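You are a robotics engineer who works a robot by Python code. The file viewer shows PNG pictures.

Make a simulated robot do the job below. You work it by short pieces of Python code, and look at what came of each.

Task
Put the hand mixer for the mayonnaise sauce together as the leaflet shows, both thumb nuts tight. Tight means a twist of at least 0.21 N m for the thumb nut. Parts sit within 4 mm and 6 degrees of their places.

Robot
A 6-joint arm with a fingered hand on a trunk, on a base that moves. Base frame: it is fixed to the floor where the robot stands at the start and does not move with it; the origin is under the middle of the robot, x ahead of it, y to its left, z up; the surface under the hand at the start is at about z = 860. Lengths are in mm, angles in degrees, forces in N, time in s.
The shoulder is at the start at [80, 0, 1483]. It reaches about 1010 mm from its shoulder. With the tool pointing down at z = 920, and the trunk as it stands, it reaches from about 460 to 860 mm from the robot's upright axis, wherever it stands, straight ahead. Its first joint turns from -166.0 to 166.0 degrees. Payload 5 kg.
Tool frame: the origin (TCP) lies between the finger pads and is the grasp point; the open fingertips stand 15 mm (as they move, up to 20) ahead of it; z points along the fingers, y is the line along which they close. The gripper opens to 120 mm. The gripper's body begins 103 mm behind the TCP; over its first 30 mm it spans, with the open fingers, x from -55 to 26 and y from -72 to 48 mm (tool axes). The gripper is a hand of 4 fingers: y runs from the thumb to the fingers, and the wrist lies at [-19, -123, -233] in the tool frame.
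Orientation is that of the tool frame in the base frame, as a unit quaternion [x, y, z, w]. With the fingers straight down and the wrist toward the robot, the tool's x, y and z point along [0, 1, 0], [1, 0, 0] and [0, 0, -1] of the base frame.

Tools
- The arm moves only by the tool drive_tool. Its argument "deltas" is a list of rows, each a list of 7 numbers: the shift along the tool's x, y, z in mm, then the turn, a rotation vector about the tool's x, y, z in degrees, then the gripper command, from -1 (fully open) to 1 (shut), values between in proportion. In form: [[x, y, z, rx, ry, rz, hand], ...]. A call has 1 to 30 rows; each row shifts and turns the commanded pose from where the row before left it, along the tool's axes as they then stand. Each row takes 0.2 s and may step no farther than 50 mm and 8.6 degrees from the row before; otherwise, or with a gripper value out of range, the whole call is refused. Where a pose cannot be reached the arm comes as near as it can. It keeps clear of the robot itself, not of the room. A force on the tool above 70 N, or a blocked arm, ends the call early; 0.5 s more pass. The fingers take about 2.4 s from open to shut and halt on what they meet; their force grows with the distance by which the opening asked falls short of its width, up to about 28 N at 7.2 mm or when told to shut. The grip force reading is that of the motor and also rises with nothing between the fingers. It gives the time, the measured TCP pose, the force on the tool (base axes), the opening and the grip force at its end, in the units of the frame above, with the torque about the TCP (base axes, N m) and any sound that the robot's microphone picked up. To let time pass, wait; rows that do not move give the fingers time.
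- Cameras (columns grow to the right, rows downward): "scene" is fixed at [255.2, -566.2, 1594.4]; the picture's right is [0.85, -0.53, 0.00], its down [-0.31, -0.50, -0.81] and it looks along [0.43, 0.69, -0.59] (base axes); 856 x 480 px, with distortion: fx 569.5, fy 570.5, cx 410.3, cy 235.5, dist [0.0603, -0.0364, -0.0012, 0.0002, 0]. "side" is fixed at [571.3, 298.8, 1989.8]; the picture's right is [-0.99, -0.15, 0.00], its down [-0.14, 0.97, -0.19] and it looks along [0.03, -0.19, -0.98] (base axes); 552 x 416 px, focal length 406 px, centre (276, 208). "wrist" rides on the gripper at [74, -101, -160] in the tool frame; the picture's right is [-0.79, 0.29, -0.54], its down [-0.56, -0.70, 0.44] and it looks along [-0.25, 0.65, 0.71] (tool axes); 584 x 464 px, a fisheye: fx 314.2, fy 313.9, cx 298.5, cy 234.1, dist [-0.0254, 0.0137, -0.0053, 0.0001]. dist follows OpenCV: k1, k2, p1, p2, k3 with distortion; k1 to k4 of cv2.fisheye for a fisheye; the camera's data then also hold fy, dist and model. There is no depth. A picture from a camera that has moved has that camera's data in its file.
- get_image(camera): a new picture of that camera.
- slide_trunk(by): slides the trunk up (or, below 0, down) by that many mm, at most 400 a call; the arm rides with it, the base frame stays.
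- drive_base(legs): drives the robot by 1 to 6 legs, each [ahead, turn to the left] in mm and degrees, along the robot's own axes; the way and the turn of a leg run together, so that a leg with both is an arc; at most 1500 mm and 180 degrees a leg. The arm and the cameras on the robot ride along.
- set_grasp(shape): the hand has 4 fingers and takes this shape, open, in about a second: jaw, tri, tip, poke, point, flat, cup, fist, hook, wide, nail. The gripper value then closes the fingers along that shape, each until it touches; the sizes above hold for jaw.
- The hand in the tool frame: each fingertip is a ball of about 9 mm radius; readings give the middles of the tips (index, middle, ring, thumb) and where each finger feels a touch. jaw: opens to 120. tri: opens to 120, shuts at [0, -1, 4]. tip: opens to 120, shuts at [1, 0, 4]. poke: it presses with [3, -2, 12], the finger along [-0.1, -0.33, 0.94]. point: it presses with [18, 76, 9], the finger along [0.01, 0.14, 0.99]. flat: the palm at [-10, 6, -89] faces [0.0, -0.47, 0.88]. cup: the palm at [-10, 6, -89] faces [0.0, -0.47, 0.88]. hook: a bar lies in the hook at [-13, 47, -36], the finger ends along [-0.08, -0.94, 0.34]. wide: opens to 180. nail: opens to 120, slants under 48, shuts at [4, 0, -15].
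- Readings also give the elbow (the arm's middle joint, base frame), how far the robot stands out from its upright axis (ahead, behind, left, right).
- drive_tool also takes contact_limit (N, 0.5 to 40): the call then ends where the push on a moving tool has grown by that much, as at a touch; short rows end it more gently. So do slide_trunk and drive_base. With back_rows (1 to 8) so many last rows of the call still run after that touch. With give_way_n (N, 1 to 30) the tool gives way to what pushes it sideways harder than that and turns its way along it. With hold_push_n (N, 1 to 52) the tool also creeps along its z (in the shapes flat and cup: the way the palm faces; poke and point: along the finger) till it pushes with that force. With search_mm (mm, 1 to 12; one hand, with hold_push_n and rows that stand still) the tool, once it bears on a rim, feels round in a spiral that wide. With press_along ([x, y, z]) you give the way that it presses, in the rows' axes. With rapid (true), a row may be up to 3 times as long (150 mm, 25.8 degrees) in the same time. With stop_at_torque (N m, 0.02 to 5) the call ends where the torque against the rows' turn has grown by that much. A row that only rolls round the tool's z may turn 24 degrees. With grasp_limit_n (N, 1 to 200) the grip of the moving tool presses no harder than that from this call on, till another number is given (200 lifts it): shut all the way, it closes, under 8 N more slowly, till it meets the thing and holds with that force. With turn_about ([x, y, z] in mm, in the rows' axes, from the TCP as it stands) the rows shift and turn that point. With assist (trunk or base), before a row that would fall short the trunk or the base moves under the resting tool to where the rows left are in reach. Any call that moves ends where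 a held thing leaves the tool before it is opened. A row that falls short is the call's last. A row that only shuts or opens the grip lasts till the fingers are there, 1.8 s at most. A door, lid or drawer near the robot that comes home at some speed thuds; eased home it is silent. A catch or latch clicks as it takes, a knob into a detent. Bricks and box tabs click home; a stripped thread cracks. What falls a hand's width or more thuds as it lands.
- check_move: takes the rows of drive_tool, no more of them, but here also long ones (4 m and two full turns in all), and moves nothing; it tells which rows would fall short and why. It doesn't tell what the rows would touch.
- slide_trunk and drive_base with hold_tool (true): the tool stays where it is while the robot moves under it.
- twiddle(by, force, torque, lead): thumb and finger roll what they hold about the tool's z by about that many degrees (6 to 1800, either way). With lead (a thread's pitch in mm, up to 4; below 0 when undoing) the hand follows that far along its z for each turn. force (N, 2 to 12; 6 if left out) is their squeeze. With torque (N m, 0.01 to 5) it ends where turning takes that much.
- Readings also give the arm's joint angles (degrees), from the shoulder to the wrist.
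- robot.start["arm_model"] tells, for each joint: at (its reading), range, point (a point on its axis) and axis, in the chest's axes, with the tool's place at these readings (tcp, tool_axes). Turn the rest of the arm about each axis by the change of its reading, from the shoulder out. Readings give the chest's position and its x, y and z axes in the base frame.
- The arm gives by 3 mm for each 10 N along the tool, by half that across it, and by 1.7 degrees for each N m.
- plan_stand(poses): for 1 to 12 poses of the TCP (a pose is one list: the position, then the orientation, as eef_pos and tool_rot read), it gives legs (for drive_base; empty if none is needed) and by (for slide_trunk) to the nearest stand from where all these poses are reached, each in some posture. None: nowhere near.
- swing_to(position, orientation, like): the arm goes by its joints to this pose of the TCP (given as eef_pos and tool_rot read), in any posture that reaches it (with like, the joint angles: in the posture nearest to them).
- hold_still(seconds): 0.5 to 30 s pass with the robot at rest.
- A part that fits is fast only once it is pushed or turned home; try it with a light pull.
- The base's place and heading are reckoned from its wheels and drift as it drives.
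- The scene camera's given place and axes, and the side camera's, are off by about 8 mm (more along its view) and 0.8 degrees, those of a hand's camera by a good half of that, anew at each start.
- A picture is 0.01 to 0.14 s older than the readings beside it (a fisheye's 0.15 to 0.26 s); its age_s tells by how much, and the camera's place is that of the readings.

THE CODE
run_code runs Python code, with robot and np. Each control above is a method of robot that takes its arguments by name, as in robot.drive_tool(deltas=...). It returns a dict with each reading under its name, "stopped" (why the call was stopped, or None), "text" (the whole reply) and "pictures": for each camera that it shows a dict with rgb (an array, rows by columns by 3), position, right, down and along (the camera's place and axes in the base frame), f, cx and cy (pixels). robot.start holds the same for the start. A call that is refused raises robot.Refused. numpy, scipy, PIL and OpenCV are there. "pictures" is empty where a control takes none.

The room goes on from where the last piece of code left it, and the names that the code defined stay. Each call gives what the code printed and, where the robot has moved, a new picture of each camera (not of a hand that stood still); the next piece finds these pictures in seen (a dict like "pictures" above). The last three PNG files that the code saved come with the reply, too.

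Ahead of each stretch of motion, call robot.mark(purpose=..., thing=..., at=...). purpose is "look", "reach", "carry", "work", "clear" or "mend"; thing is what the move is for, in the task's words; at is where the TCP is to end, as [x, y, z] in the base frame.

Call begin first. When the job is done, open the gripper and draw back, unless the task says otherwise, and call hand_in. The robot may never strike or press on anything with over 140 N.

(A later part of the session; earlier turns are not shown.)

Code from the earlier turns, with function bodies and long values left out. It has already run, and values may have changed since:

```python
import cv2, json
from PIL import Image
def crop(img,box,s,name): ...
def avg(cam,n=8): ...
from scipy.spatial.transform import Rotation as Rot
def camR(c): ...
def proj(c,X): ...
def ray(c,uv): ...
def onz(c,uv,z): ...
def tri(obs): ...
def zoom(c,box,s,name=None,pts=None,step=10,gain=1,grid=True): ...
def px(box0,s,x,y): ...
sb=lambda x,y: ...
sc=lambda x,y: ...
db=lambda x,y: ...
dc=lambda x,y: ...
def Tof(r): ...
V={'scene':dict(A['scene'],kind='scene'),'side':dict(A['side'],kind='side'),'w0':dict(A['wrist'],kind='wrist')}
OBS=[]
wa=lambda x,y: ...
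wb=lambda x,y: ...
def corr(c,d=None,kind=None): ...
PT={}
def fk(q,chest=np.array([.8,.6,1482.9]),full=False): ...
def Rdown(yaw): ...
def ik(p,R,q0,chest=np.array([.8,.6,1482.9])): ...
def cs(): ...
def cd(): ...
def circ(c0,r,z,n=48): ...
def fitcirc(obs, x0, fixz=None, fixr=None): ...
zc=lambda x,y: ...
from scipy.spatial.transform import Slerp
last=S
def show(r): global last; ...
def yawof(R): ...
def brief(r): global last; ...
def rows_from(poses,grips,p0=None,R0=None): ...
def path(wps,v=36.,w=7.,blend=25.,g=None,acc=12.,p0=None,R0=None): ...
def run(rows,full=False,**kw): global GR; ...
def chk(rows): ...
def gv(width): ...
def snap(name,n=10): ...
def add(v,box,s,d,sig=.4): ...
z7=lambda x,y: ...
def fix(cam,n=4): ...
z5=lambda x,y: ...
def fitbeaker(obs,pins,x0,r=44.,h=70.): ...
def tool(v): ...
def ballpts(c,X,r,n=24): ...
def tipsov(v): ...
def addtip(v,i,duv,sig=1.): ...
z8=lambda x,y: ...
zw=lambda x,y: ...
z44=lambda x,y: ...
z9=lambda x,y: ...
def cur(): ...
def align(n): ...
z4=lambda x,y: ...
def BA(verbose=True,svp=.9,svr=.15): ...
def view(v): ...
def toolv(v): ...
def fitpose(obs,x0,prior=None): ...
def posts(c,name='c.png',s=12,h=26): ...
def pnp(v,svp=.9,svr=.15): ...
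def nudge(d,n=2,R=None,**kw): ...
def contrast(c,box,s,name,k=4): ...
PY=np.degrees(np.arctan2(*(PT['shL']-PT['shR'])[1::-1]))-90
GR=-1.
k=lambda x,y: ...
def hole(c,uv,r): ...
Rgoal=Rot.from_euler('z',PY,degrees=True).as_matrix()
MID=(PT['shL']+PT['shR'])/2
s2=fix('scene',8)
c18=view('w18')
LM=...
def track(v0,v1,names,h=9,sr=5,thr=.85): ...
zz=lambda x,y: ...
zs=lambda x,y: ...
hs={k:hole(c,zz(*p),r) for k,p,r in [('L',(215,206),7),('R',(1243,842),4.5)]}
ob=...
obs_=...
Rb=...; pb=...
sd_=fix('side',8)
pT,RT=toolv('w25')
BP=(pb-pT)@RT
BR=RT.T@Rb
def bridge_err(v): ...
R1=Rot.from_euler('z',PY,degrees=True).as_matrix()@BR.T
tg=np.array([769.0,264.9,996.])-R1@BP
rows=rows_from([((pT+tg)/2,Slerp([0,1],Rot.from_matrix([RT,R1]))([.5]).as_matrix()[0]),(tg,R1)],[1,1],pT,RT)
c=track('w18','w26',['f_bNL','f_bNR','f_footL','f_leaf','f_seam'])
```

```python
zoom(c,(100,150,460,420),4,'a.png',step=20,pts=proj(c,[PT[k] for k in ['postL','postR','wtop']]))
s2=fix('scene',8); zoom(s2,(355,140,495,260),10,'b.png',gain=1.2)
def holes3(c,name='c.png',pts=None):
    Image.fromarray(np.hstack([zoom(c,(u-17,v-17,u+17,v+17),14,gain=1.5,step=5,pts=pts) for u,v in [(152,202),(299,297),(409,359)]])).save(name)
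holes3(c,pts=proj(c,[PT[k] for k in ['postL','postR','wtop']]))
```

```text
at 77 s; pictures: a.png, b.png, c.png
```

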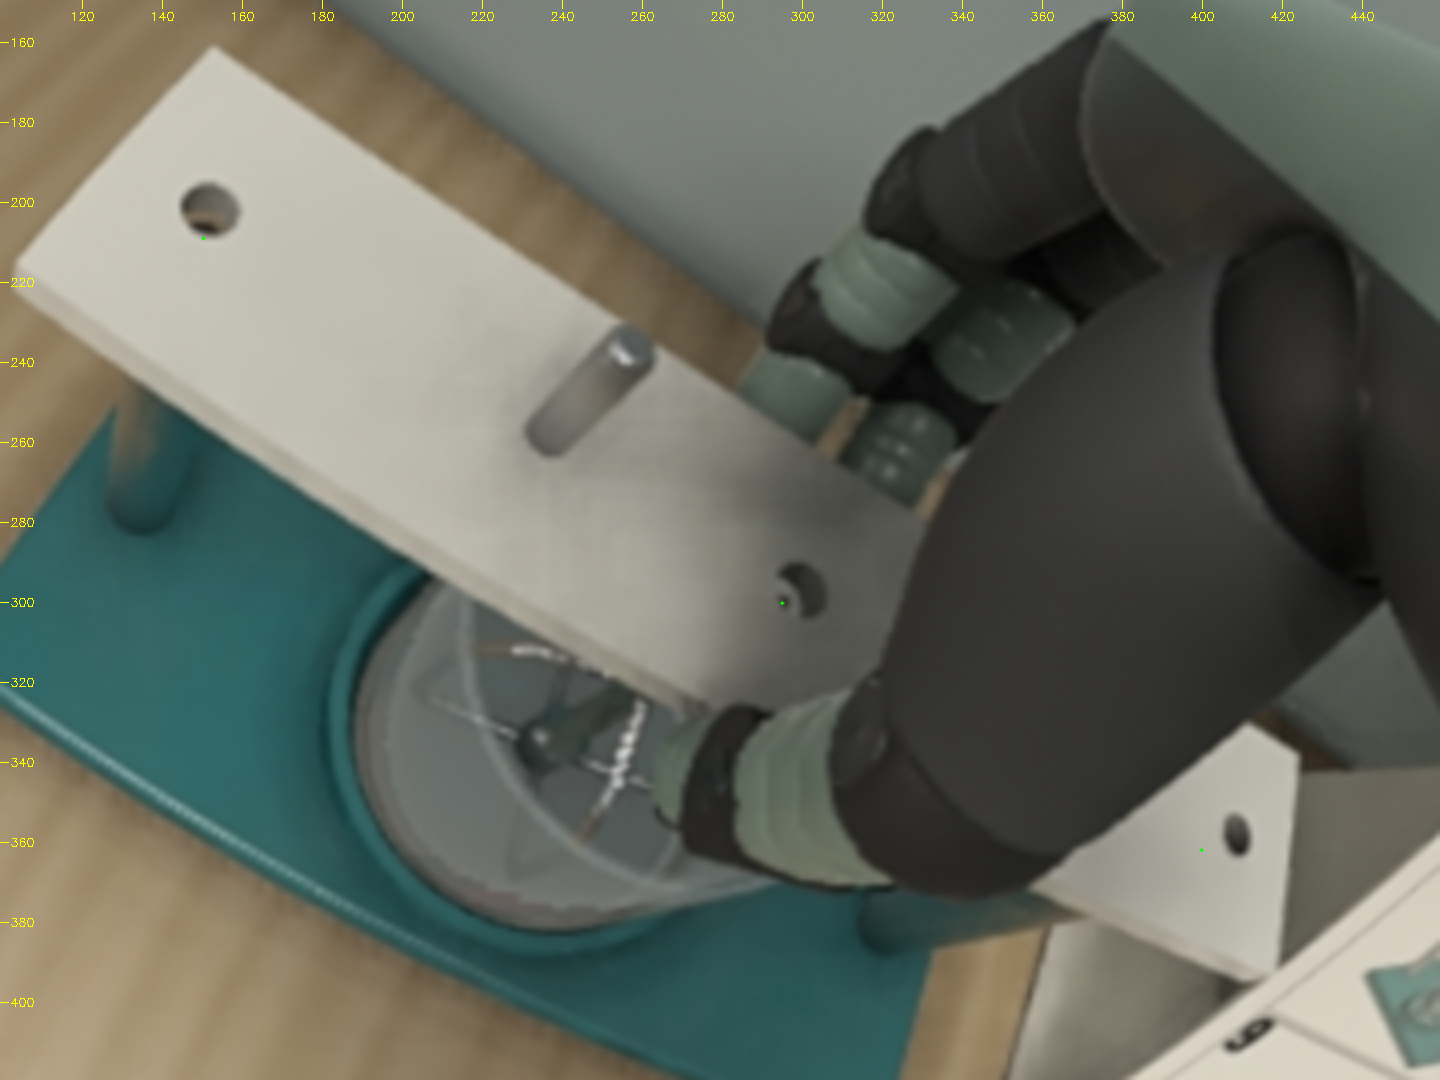

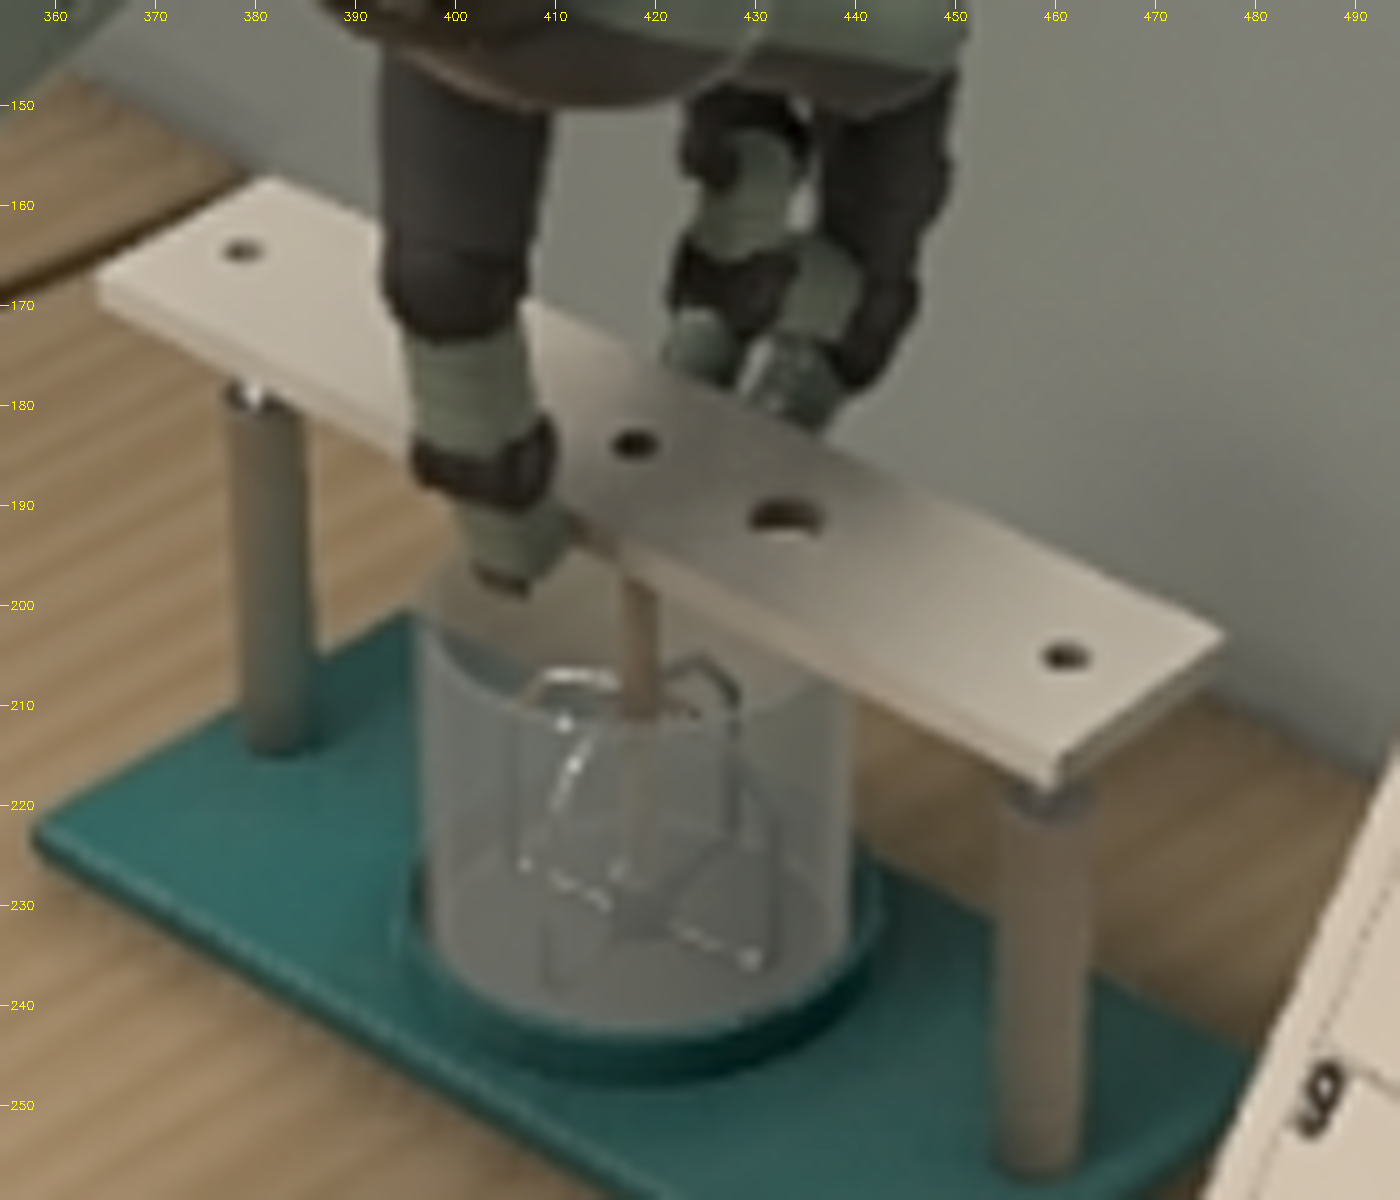

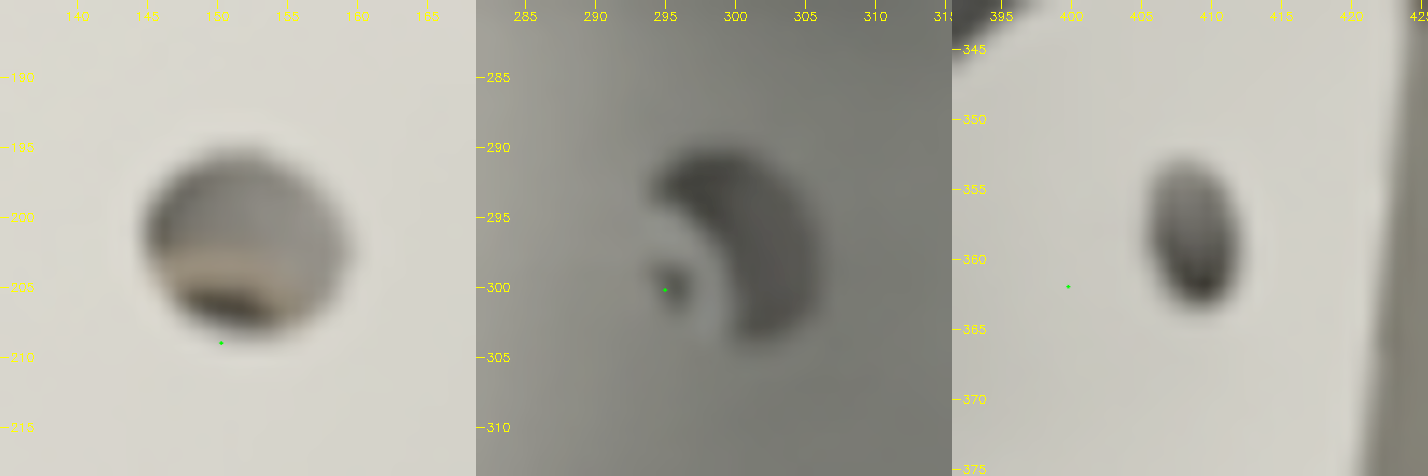

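```python
def fitbridge(v,wr,scn,z0):
    c=view(v); M={'L':(0,110,0),'R':(0,-110,0),'M':(0,0,0),'B':(0,-40,0),'ax':(0,48,28.5),'FL':(26,128,0),'NL':(-26,128,0),'FR':(26,-128,0)}
    ob=[(c,M[k],uv,{'L':.25,'R':.25,'M':.6,'ax':.5}.get(k,.7)) for k,uv in wr.items()]; os_=[(cs(),M[k],uv,.3) for k,uv in scn.items()]
    for o in ([ob,ob+os_] if scn else [ob]):
        pb,Rb=fitpose(o,[769,265,z0,0,0,14]); print('L',pb+Rb@[0,110,0]-PT['postL'],'R',pb+Rb@[0,-110,0]-PT['postR'],'M',pb-PT['wtop'])
    return pb,Rb
pb,Rb=fitbridge('w26',dict(L=hole(c,(152,202),7)[0],R=hole(c,(409,358),4.5)[0],M=np.array([299.8,297.]),ax=zz(633,343),FL=zz(215,45),NL=zz(15,262),FR=zz(1301,757)),dict(L=zs(243,251),M=zs(635,444),R=zs(1065,657),B=zs(786,519)),995)
```

```text
pose [768.4 263.6 994.2   1.2   0.5  16. ] sd [0.2 0.2 0.3 0.2 0.6 0.1] res [ 0.2 -0.7  0.7  0.1  0.4 -0.2 -0.6  1.4 -0.8  1.3  0.3 -0.8 -1.5 -0.6]
L [-3.2 -2.3 13.6] R [ 2.1 -0.9  8.6] M [-0.8  0.3  7.6]
pose [768.4 263.5 994.3   1.2   0.5  16. ] sd [0.2 0.1 0.2 0.2 0.6 0.1] res [ 0.  -0.9  0.9 -0.2  0.6 -0.2 -0.3  1.5 -0.9  1.1  0.1 -0.8 -1.5 -0.7  0.7  0.5 -0.5  0.3 -0.3  0.3 -0.4  0.3]
L [-3.3 -2.3 13.8] R [ 2.1 -0.9  8.7] M [-0.9  0.3  7.8]
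at 77 s; pictures: none, as the robot has not moved
```

```python
def correct(v,pb,Rb,goal,n=3,k=1.):
    pT,RT=toolv(v); BP=(pb-pT)@RT; BR=RT.T@Rb
    R1=Rot.from_euler('z',PY,degrees=True).as_matrix()@BR.T; tg=np.array(goal)-R1@BP; sl=Slerp([0,1],Rot.from_matrix([RT,R1]))
    return rows_from([(pT+(tg-pT)*f,sl([f]).as_matrix()[0]) for f in np.arange(1,n+1)/n*k],[GR]*n,pT,RT)
run(correct('w26',pb,Rb,[769,264.9,994.3],4))
def auto_bridge(v,z0,prev):
    snap(v,12); c=track('w18',v,['f_bNL','f_bNR','f_footL','f_leaf','f_seam'])
    wr=dict(L=hole(c,prev['L'],7)[0],R=hole(c,prev['R'],4.5)[0])
    g0=cv2.cvtColor(V['w26']['rgb'],cv2.COLOR_RGB2GRAY).astype(np.float32); g1=cv2.cvtColor(c['rgb'],cv2.COLOR_RGB2GRAY).astype(np.float32)
    for k,u0 in dict(ax=zz(633,343),FL=zz(215,45),NL=zz(15,262),FR=zz(1301,757)).items():
        up=lambda g,h:cv2.resize(cv2.getRectSubPix(g,(2*h+1,2*h+1),tuple(map(float,u0))),None,fx=8,fy=8,interpolation=cv2.INTER_CUBIC)
        _,mx,_,l=cv2.minMaxLoc(cv2.matchTemplate(up(g1,14),up(g0,7),cv2.TM_CCOEFF_NORMED))
        if mx>.85: wr[k]=u0+np.array(l)/8-7
    s=fix('scene',8); pb,Rb=fitbridge(v,wr,{},z0)
    M={'L':(0,110,0),'R':(0,-110,0),'M':(0,0,0),'B':(0,-40,0)}
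    zoom(s,(355,140,495,260),10,'b.png',gain=1.2,pts=proj(s,[pb+Rb@np.array(m) for m in M.values()])); holes3(c,pts=proj(c,[PT[k] for k in ['postL','postR','wtop']]))
    return pb,Rb,wr
pb,Rb,wr=auto_bridge('w27',994,dict(L=(152,202),R=(409,358)))
```

```text
t 78.4 pos [767.9 267.4 996.3] yaw 13.8 tilt [1.5 1.4] F [0.4, 0.1, -2.2] T [0.02, 0.05, -0.02] w 45.4 gf 11.8 stop None
f_bNL 0.99 [-0.5 -2. ]; f_bNR 0.99 [-0.2  0.2]; f_footL 0.98 [ 0.  -1.2]; f_leaf 0.98 [-0.2  1. ]; f_seam 0.99 [ 1.8 -1.2]; 
w27 [0.04, 1.42, 0.51, -0.13, 0.15, 0.31] [ 0.5  0.9 -0.3  0.4  0.3 -0.3 -0.1 -1.1 -0.9 -0.1]
pose [769.  265.1 993.8   0.3  -0.2  14.8] sd [0.2 0.2 0.3 0.2 0.6 0.1] res [ 0.2 -0.8  0.7 -0.  -0.4  1.3 -0.7  1.3  0.3 -0.6 -1.3 -0.4]
L [-0.4 -0.  11.3] R [ 0.4  0.1 10.2] M [-0.2  1.9  7.3]
at 78 s; pictures: scene, wrist, side, b.png, c.png
```

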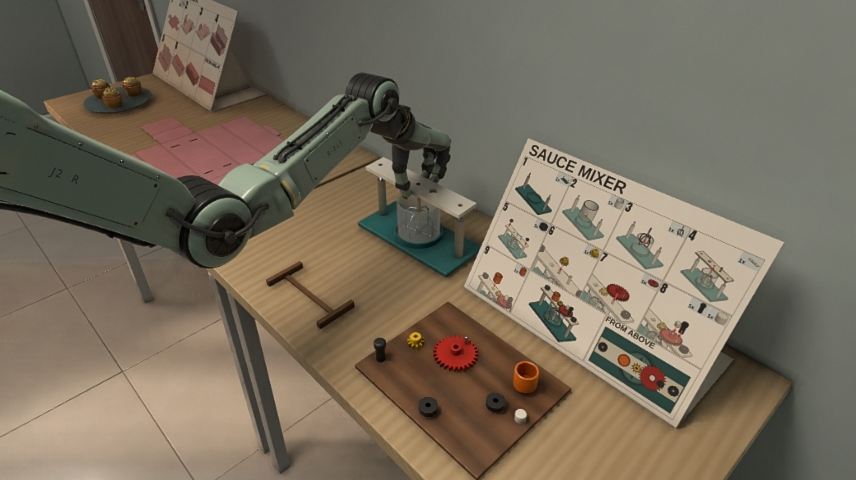

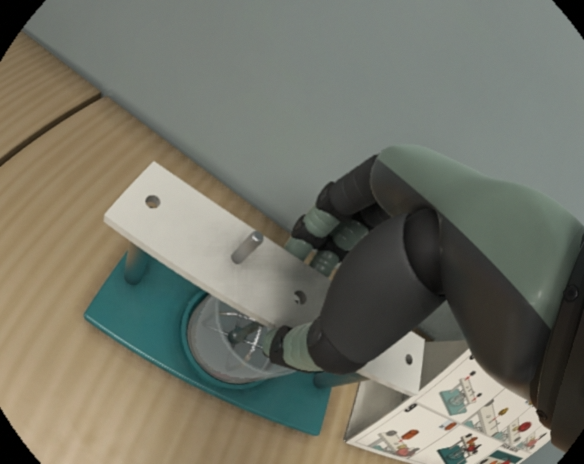

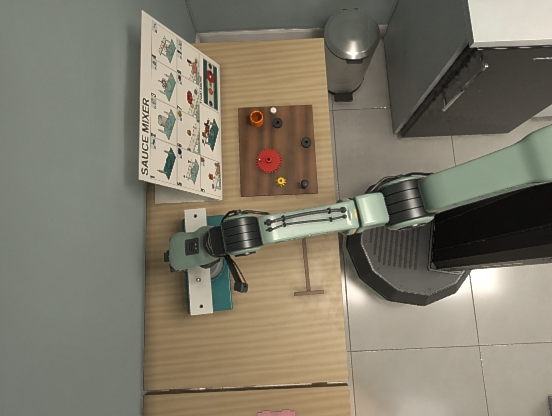

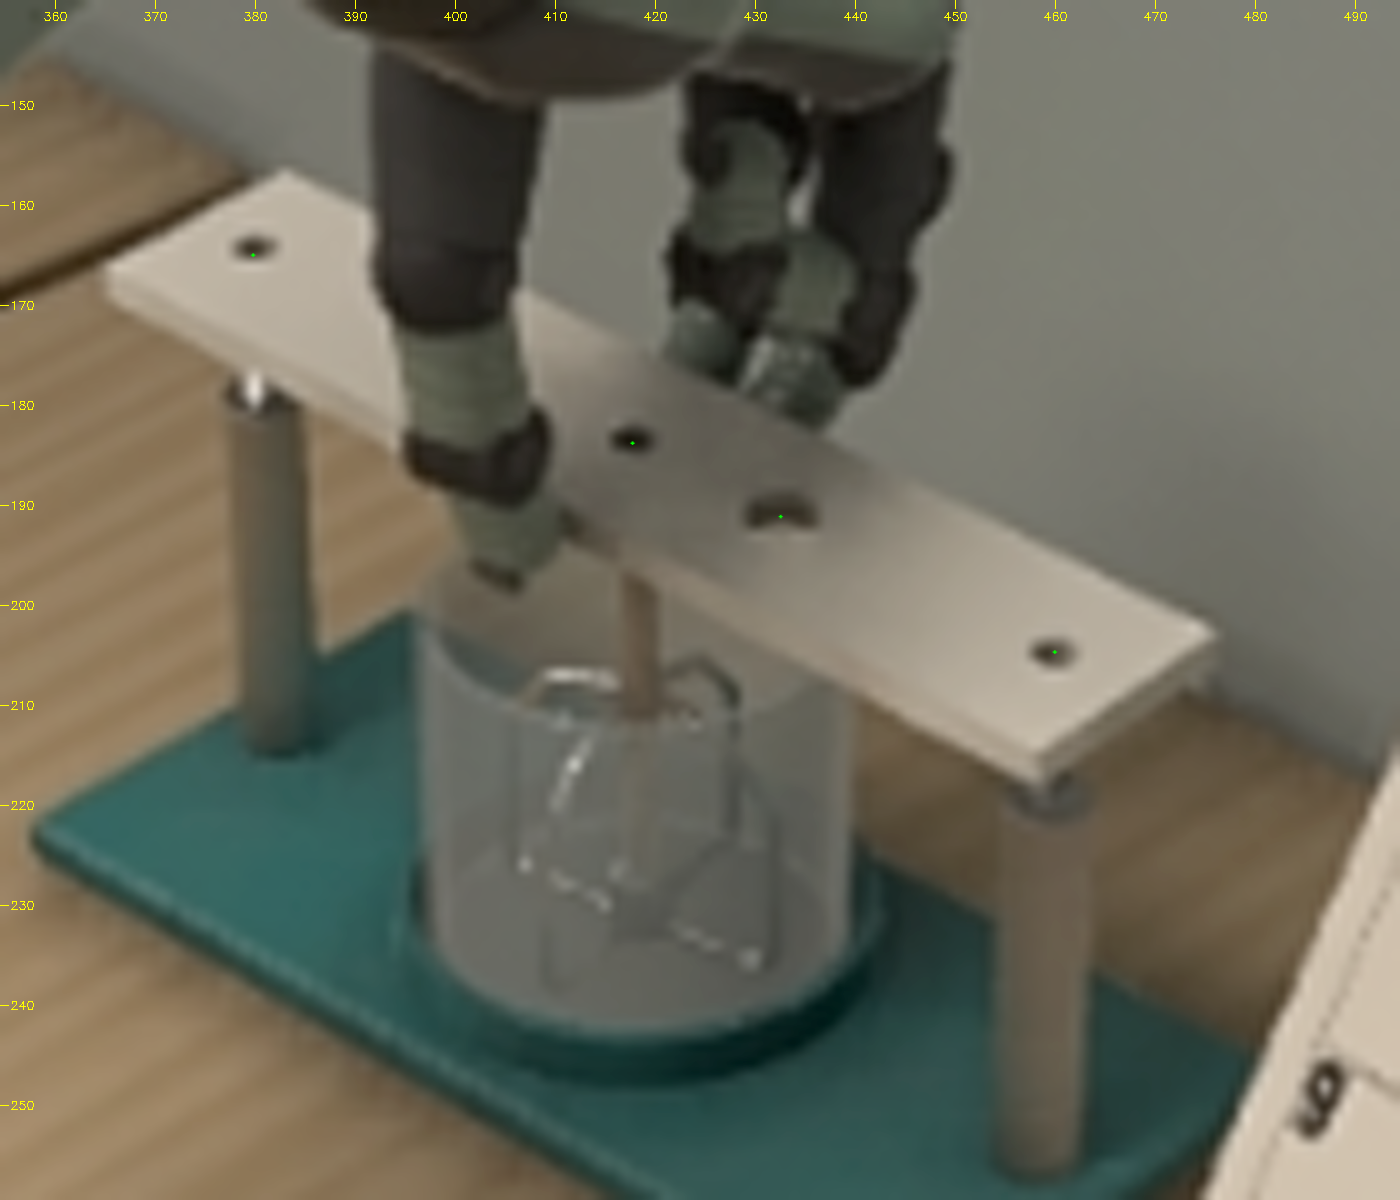

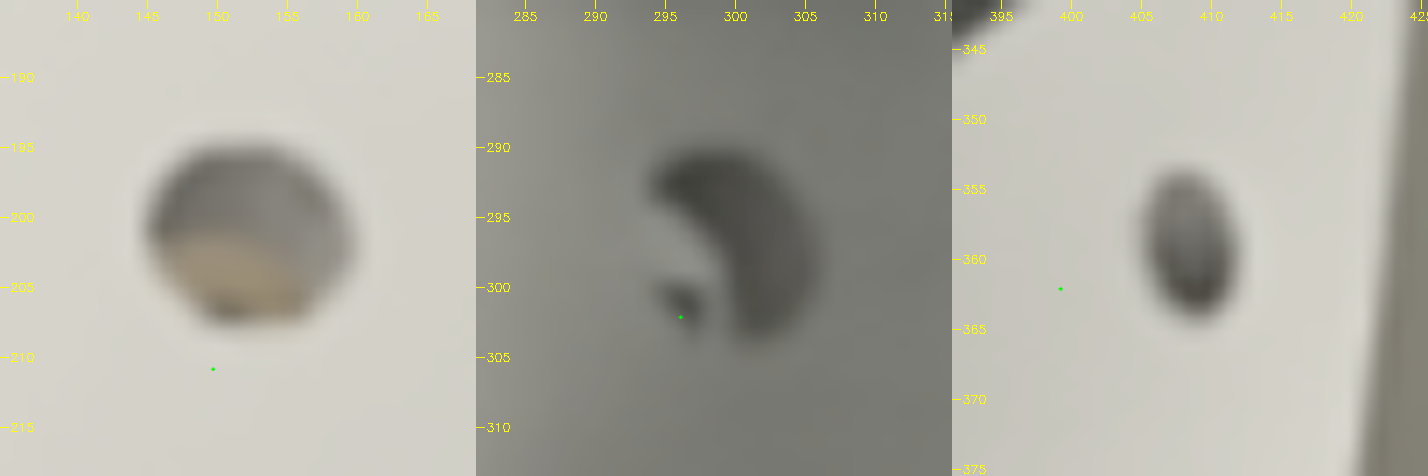

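```python
nudge([0,-.3,-14],10,contact_limit=3,full=True)
pb,Rb,wr=auto_bridge('w28',982,wr)
```

```text
clock: 80.8
eef_pos: [767.1, 266.6, 982.8]
tool_rot: [0.617, 0.787, 0.017, 0.004]
contact_force: [0.8, 0.8, -1.2]
ft_torque: [-0.04, 0.0, 0.07]
gripper_width: 44.4
grip_force: 12.0
shape: tri
fingertips: [[11.9, 29.4, 5.1], [-12.5, 29.9, 5.6], [-33.4, -4.9, -78.1], [-0.3, -36.6, 4.3]]
touch: [[11.1, 22.8, 5.3], [-13.0, 23.4, 5.1], -, [-0.4, -29.4, 4.1]]
joint angles: [-20.6, 35.2, 0.0, 67.9, -4.0, -64.5, 7.5]
elbow: [327.4, 93.4, 1171.5]
joints allow a turn about the tool's z of: [70.0, -70.0]
trunk travel left (down, up): [-762.0, 78.0]
robot x, y, heading: [0.1, 0.4, 0.1]
stands out: [845.0, 296.0, 338.0, 338.0]
chest position: [0.2, -0.1, 1482.5]
chest axes: [[1.0, 0.0, -0.0002], [0.0, 1.0, -0.0001], [0.0002, 0.0001, 1.0]]
  yaw 13.79 z-axis [0.027, 0.022, -0.999]
f_bNL 0.99 [-0.2  1.2]; f_bNR 1.00 [0.5 0.8]; f_footL 0.99 [-0.2  1.2]; f_leaf 0.99 [0.8 0.8]; f_seam 0.99 [-0.5  1. ]; 
w28 [0.09, -0.58, 0.63, -0.09, 0.0, -0.14] [ 0.3  0.2  0.   0.2  0.2 -0.3 -0.5 -0.1 -0.1 -0.3]
pose [768.9 265.  981.1   0.1  -0.4  14.5] sd [0.2 0.2 0.3 0.2 0.6 0.1] res [-0.4  0.1  0.1  0.2  0.1  0.6 -0.3  0.1  1.1 -1.1 -0.1 -0.9]
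L [-0.  -0.1 -1.9] R [-0.2 -0.2 -2. ] M [-0.4  1.8 -5.5]
at 81 s; pictures: scene, wrist, side, b.png, c.png
```

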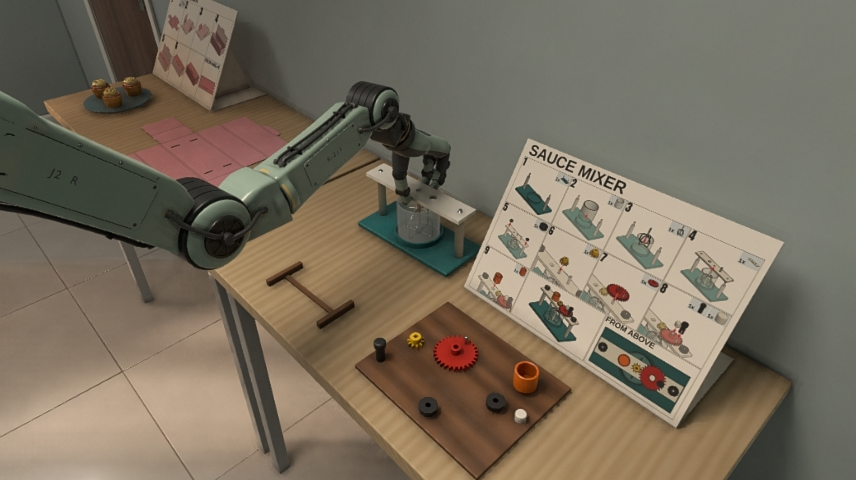

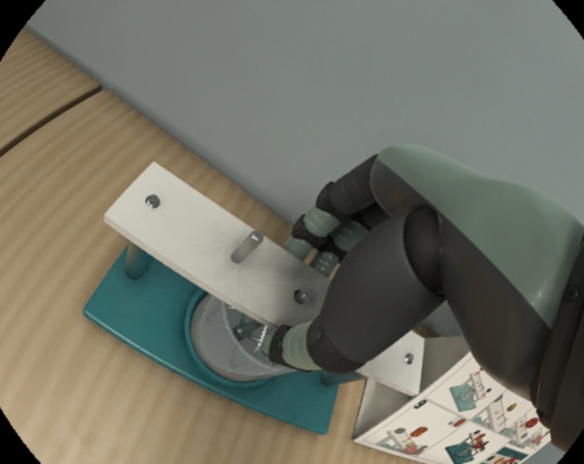

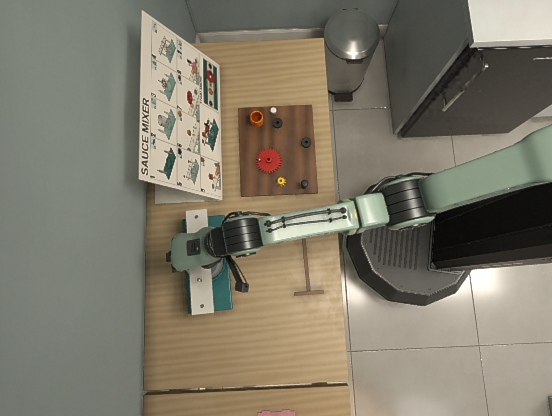

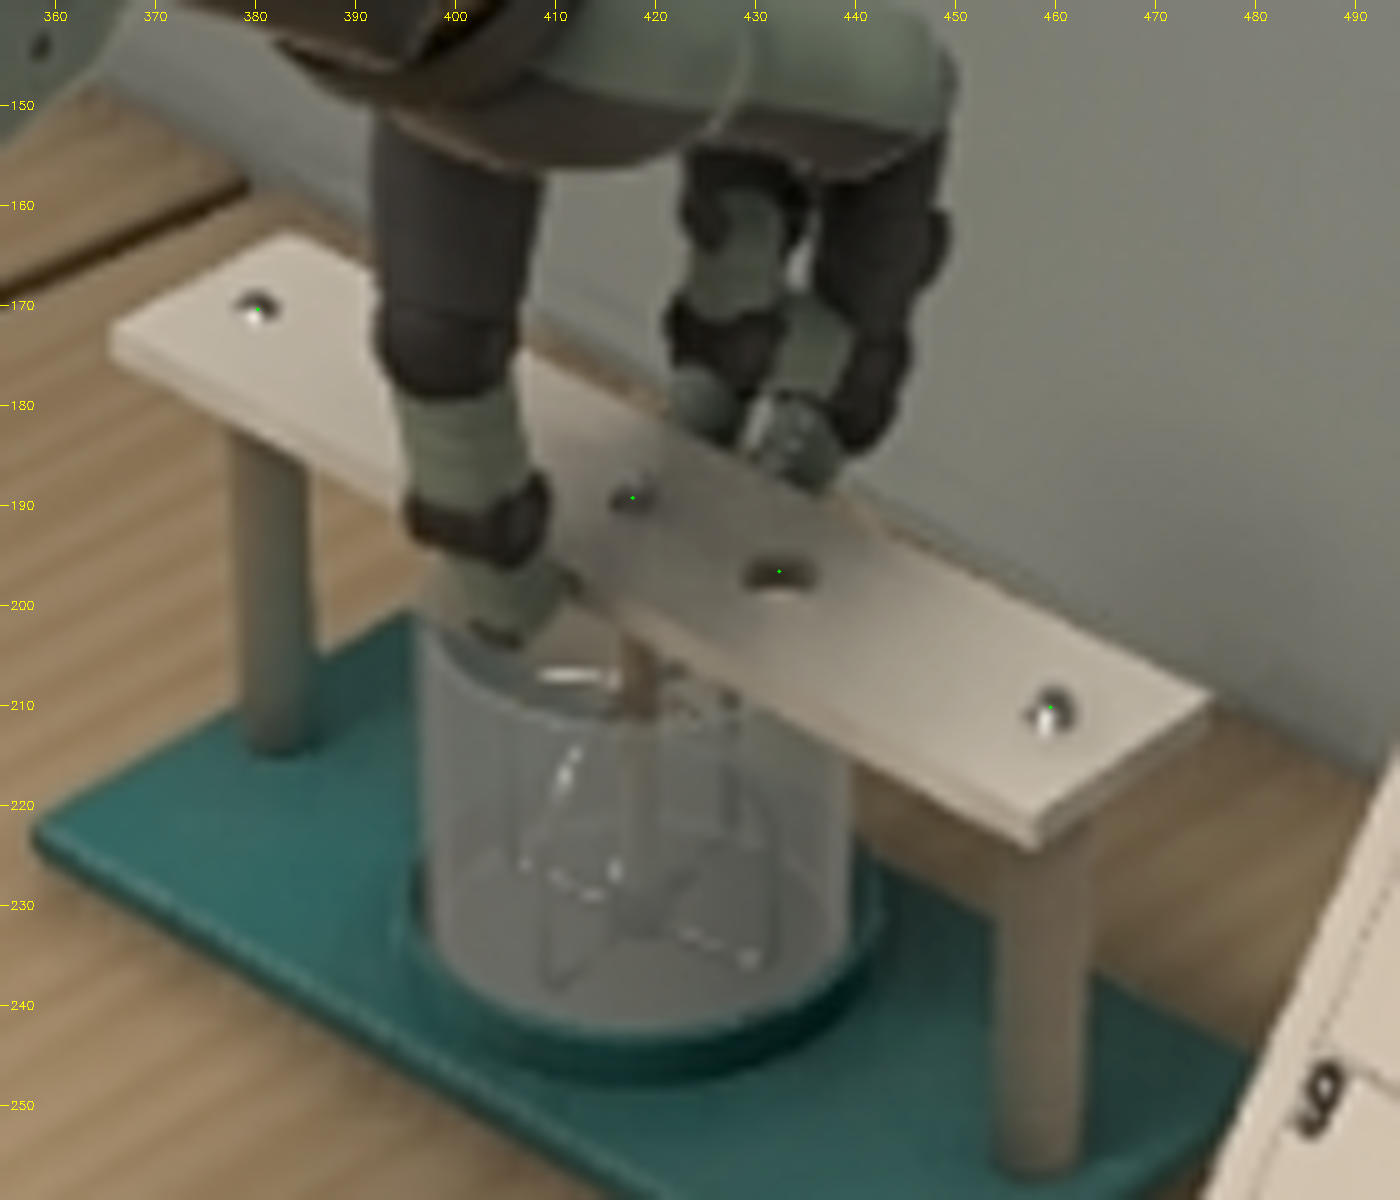

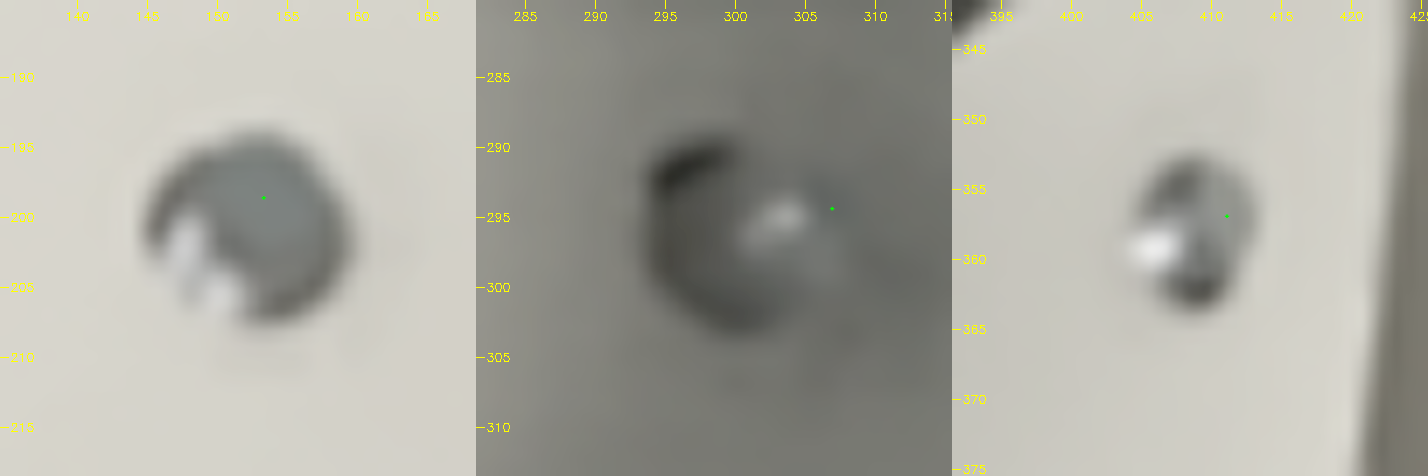

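```python
nudge([0,0,-13],8,contact_limit=4,full=True)
snap('w29',10); c=track('w18','w29',['f_bNL','f_bNR','f_footL','f_leaf','f_seam']); print(toolv('w29')[0]-toolv('w28')[0])
s2=fix('scene',8); zoom(s2,(355,140,495,260),10,'b.png',gain=1.2); holes3(c)
```

```text
clock: 82.8
eef_pos: [767.5, 266.3, 976.5]
tool_rot: [0.617, 0.787, 0.017, 0.004]
contact_force: [0.8, 0.2, 0.9]
ft_torque: [-0.01, 0.02, 0.08]
gripper_width: 44.4
grip_force: 12.3
shape: tri
fingertips: [[11.9, 29.4, 5.1], [-12.5, 29.9, 5.6], [-33.4, -4.9, -78.1], [-0.3, -36.6, 4.3]]
touch: [[12.2, 23.3, 4.5], [-11.7, 23.0, 4.4], -, [1.1, -29.4, 4.2]]
joint angles: [-20.6, 35.1, 0.0, 67.0, -4.0, -63.5, 7.6]
elbow: [327.4, 93.4, 1171.5]
joints allow a turn about the tool's z of: [70.0, -60.0]
trunk travel left (down, up): [-762.0, 78.0]
robot x, y, heading: [0.1, 0.4, 0.1]
stands out: [845.0, 296.0, 338.0, 338.0]
chest position: [-0.3, -0.3, 1482.5]
chest axes: [[1.0, 0.0, 0.0001], [0.0, 1.0, 0.0], [-0.0001, 0.0, 1.0]]
stopped in row 7: the force on the tool changed by as much as was asked; the commanded pose now lies on the row's line, as far along as the tool got
  yaw 13.79 z-axis [0.027, 0.022, -0.999]
f_bNL 0.99 [0.  1.5]; f_bNR 1.00 [1.2 1. ]; f_footL 0.99 [0.  1.5]; f_leaf 0.99 [1.5 1. ]; f_seam 0.99 [-0.5  0.8]; 
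w29 [-0.17, -0.72, 0.89, -0.08, 0.03, -0.17] [ 0.1  0.3 -0.1  0.2  0.3 -0.5 -0.7 -0.2  0.2  0.1]
[ 0.6  0.1 -7.3]
at 83 s; pictures: scene, wrist, side, b.png, c.png
```

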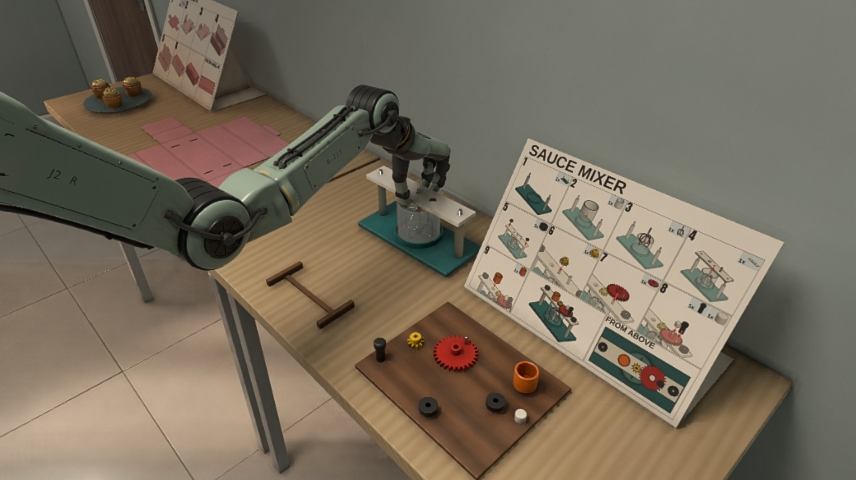

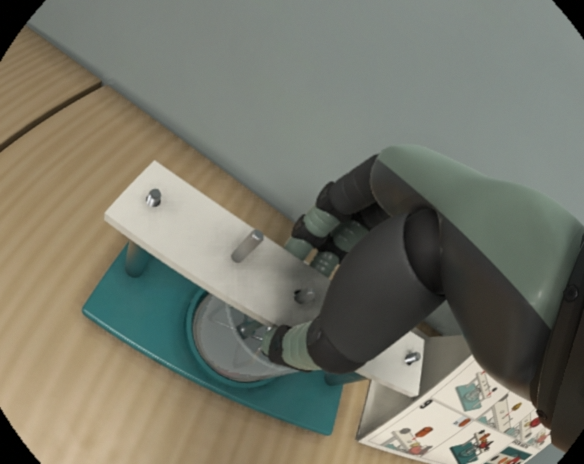

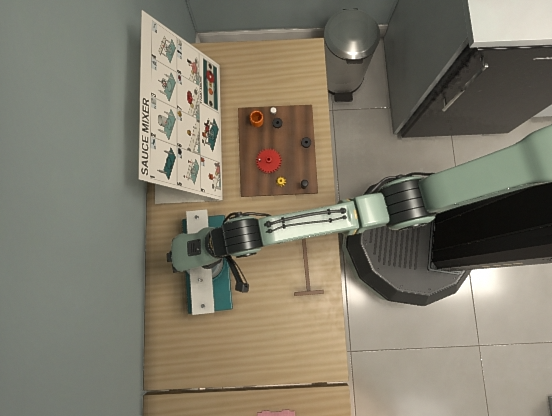

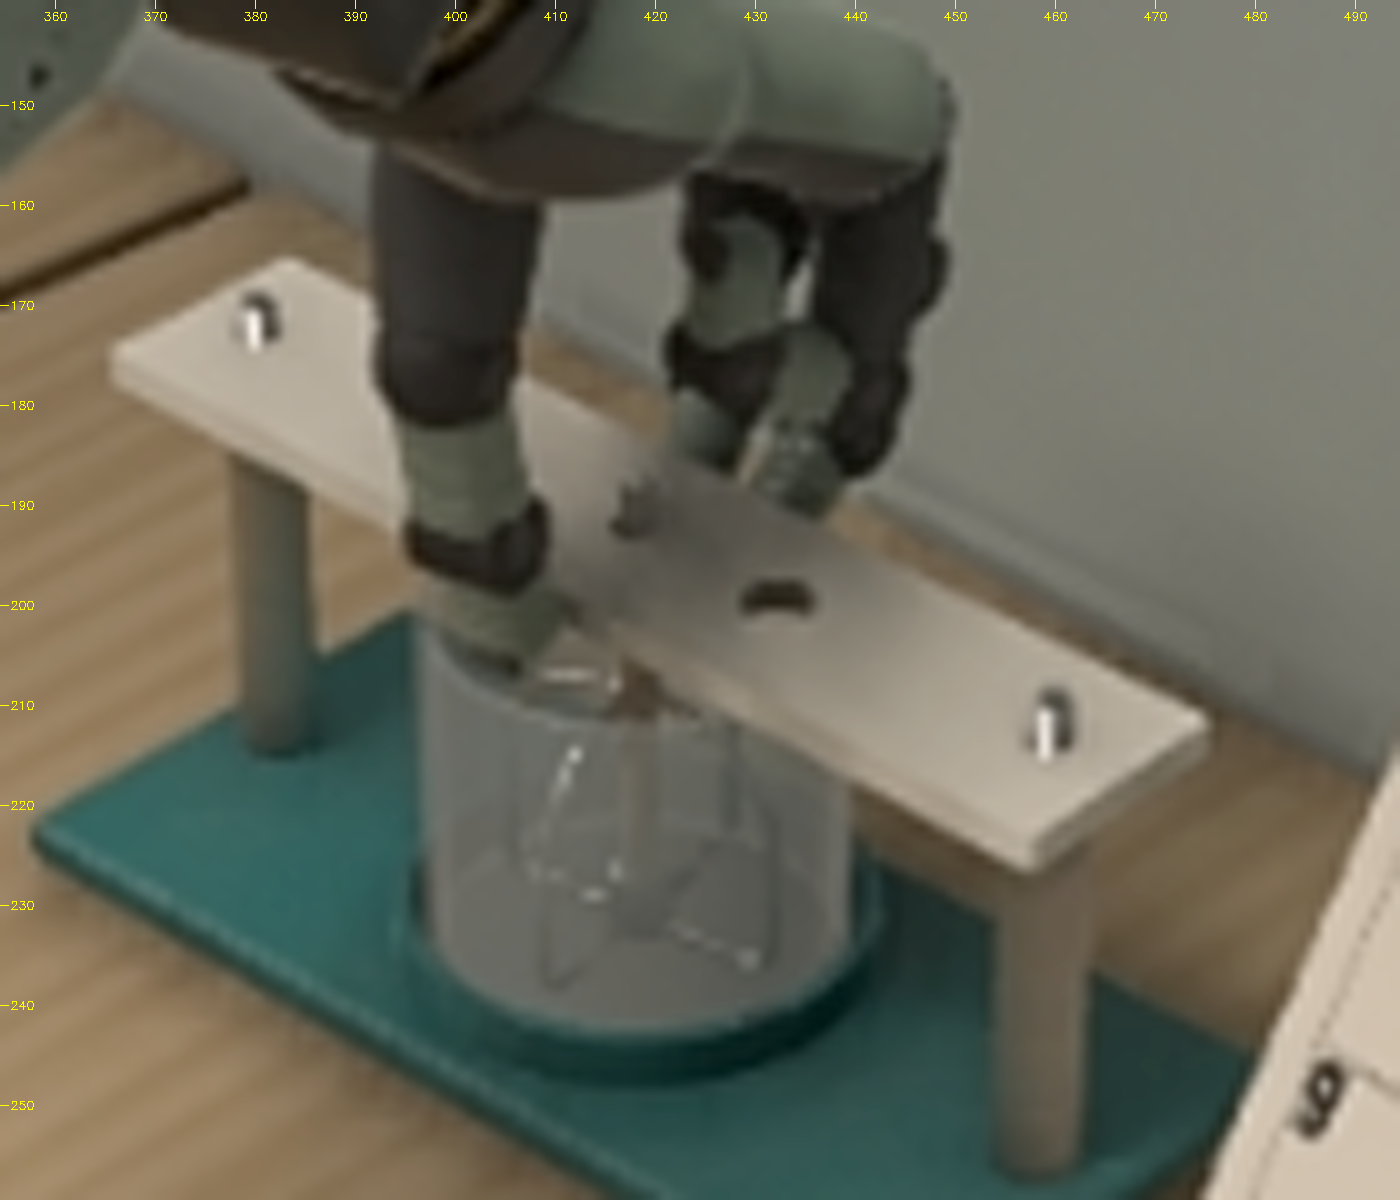

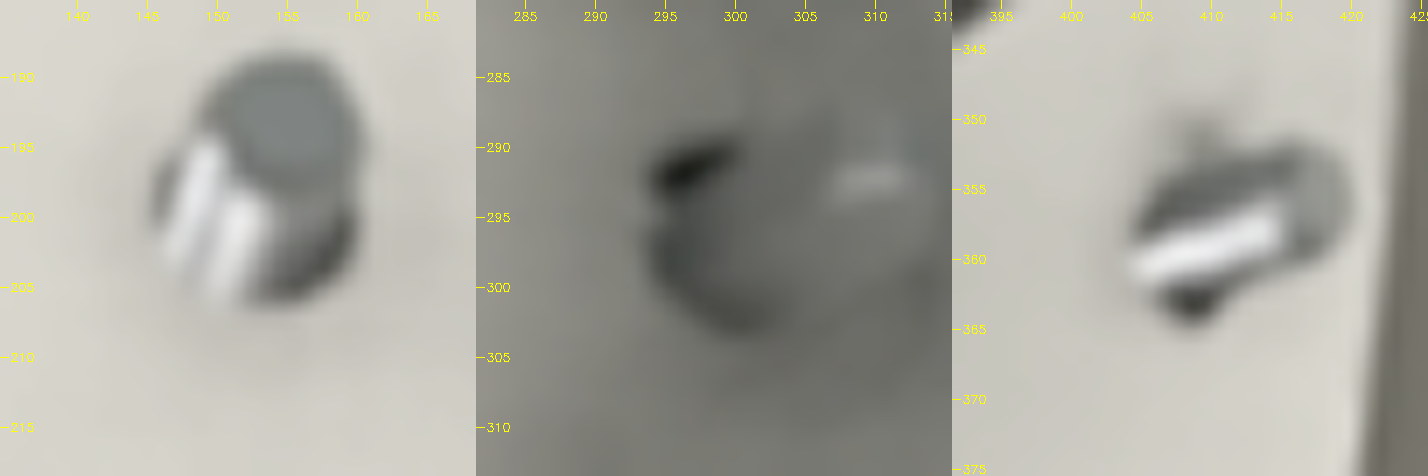

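```python
R=Tof(last)[1]; dn=R.T@np.array([0,0,-1.]); ax=R.T@np.array([np.sin(np.radians(PY)),-np.cos(np.radians(PY)),0])
run([[*(ax*.6),0,0,0,1]]*3+[[0,0,0,0,0,0,1]]*2,hold_push_n=3,press_along=[float(v) for v in dn],full=True)
snap('w30',10); c=track('w18','w30',['f_bNL','f_bNR','f_footL','f_leaf','f_seam']); print(toolv('w30')[0]-toolv('w28')[0])
s2=fix('scene',8); zoom(s2,(355,140,495,260),10,'b.png',gain=1.2); holes3(c)
```

```text
clock: 84.2
eef_pos: [768.7, 264.7, 973.8]
tool_rot: [0.617, 0.787, 0.017, 0.004]
contact_force: [0.3, 1.3, -0.3]
mean force: [0.28, 1.09, -1.29]
ft_torque: [-0.05, 0.0, 0.06]
gripper_width: 45.1
grip_force: 12.5
shape: tri
fingertips: [[11.9, 29.4, 5.1], [-10.8, 29.9, 5.2], [-33.4, -4.9, -78.1], [0.3, -36.4, 4.5]]
touch: [[12.2, 23.4, 5.2], [-11.0, 23.5, 4.9], -, [0.6, -29.5, 4.7]]
joint angles: [-20.4, 35.0, 0.0, 66.7, -3.9, -63.1, 7.4]
elbow: [330.4, 95.5, 1171.5]
joints allow a turn about the tool's z of: [70.0, -60.0]
trunk travel left (down, up): [-762.0, 78.0]
robot x, y, heading: [0.1, 0.4, 0.1]
stands out: [846.0, 296.0, 338.0, 338.0]
chest position: [0.3, 0.1, 1482.5]
chest axes: [[1.0, 0.0001, -0.0003], [-0.0001, 1.0, -0.0003], [0.0003, 0.0003, 1.0]]
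  yaw 13.79 z-axis [0.027, 0.022, -0.999]
f_bNL 0.99 [0.  0.8]; f_bNR 0.99 [0.8 0.2]; f_footL 0.99 [-0.2  0.5]; f_leaf 0.99 [1.  0.5]; f_seam 1.00 [0. 0.]; 
w30 [0.18, 0.4, 1.11, -0.0, 0.03, -0.07] [-0.1 -0.3  0.   0.6  0.9 -0.2 -0.6 -0.3 -0.5  0.3]
[ 1.5 -1.1 -9.2]
at 84 s; pictures: scene, wrist, side, b.png, c.png
```

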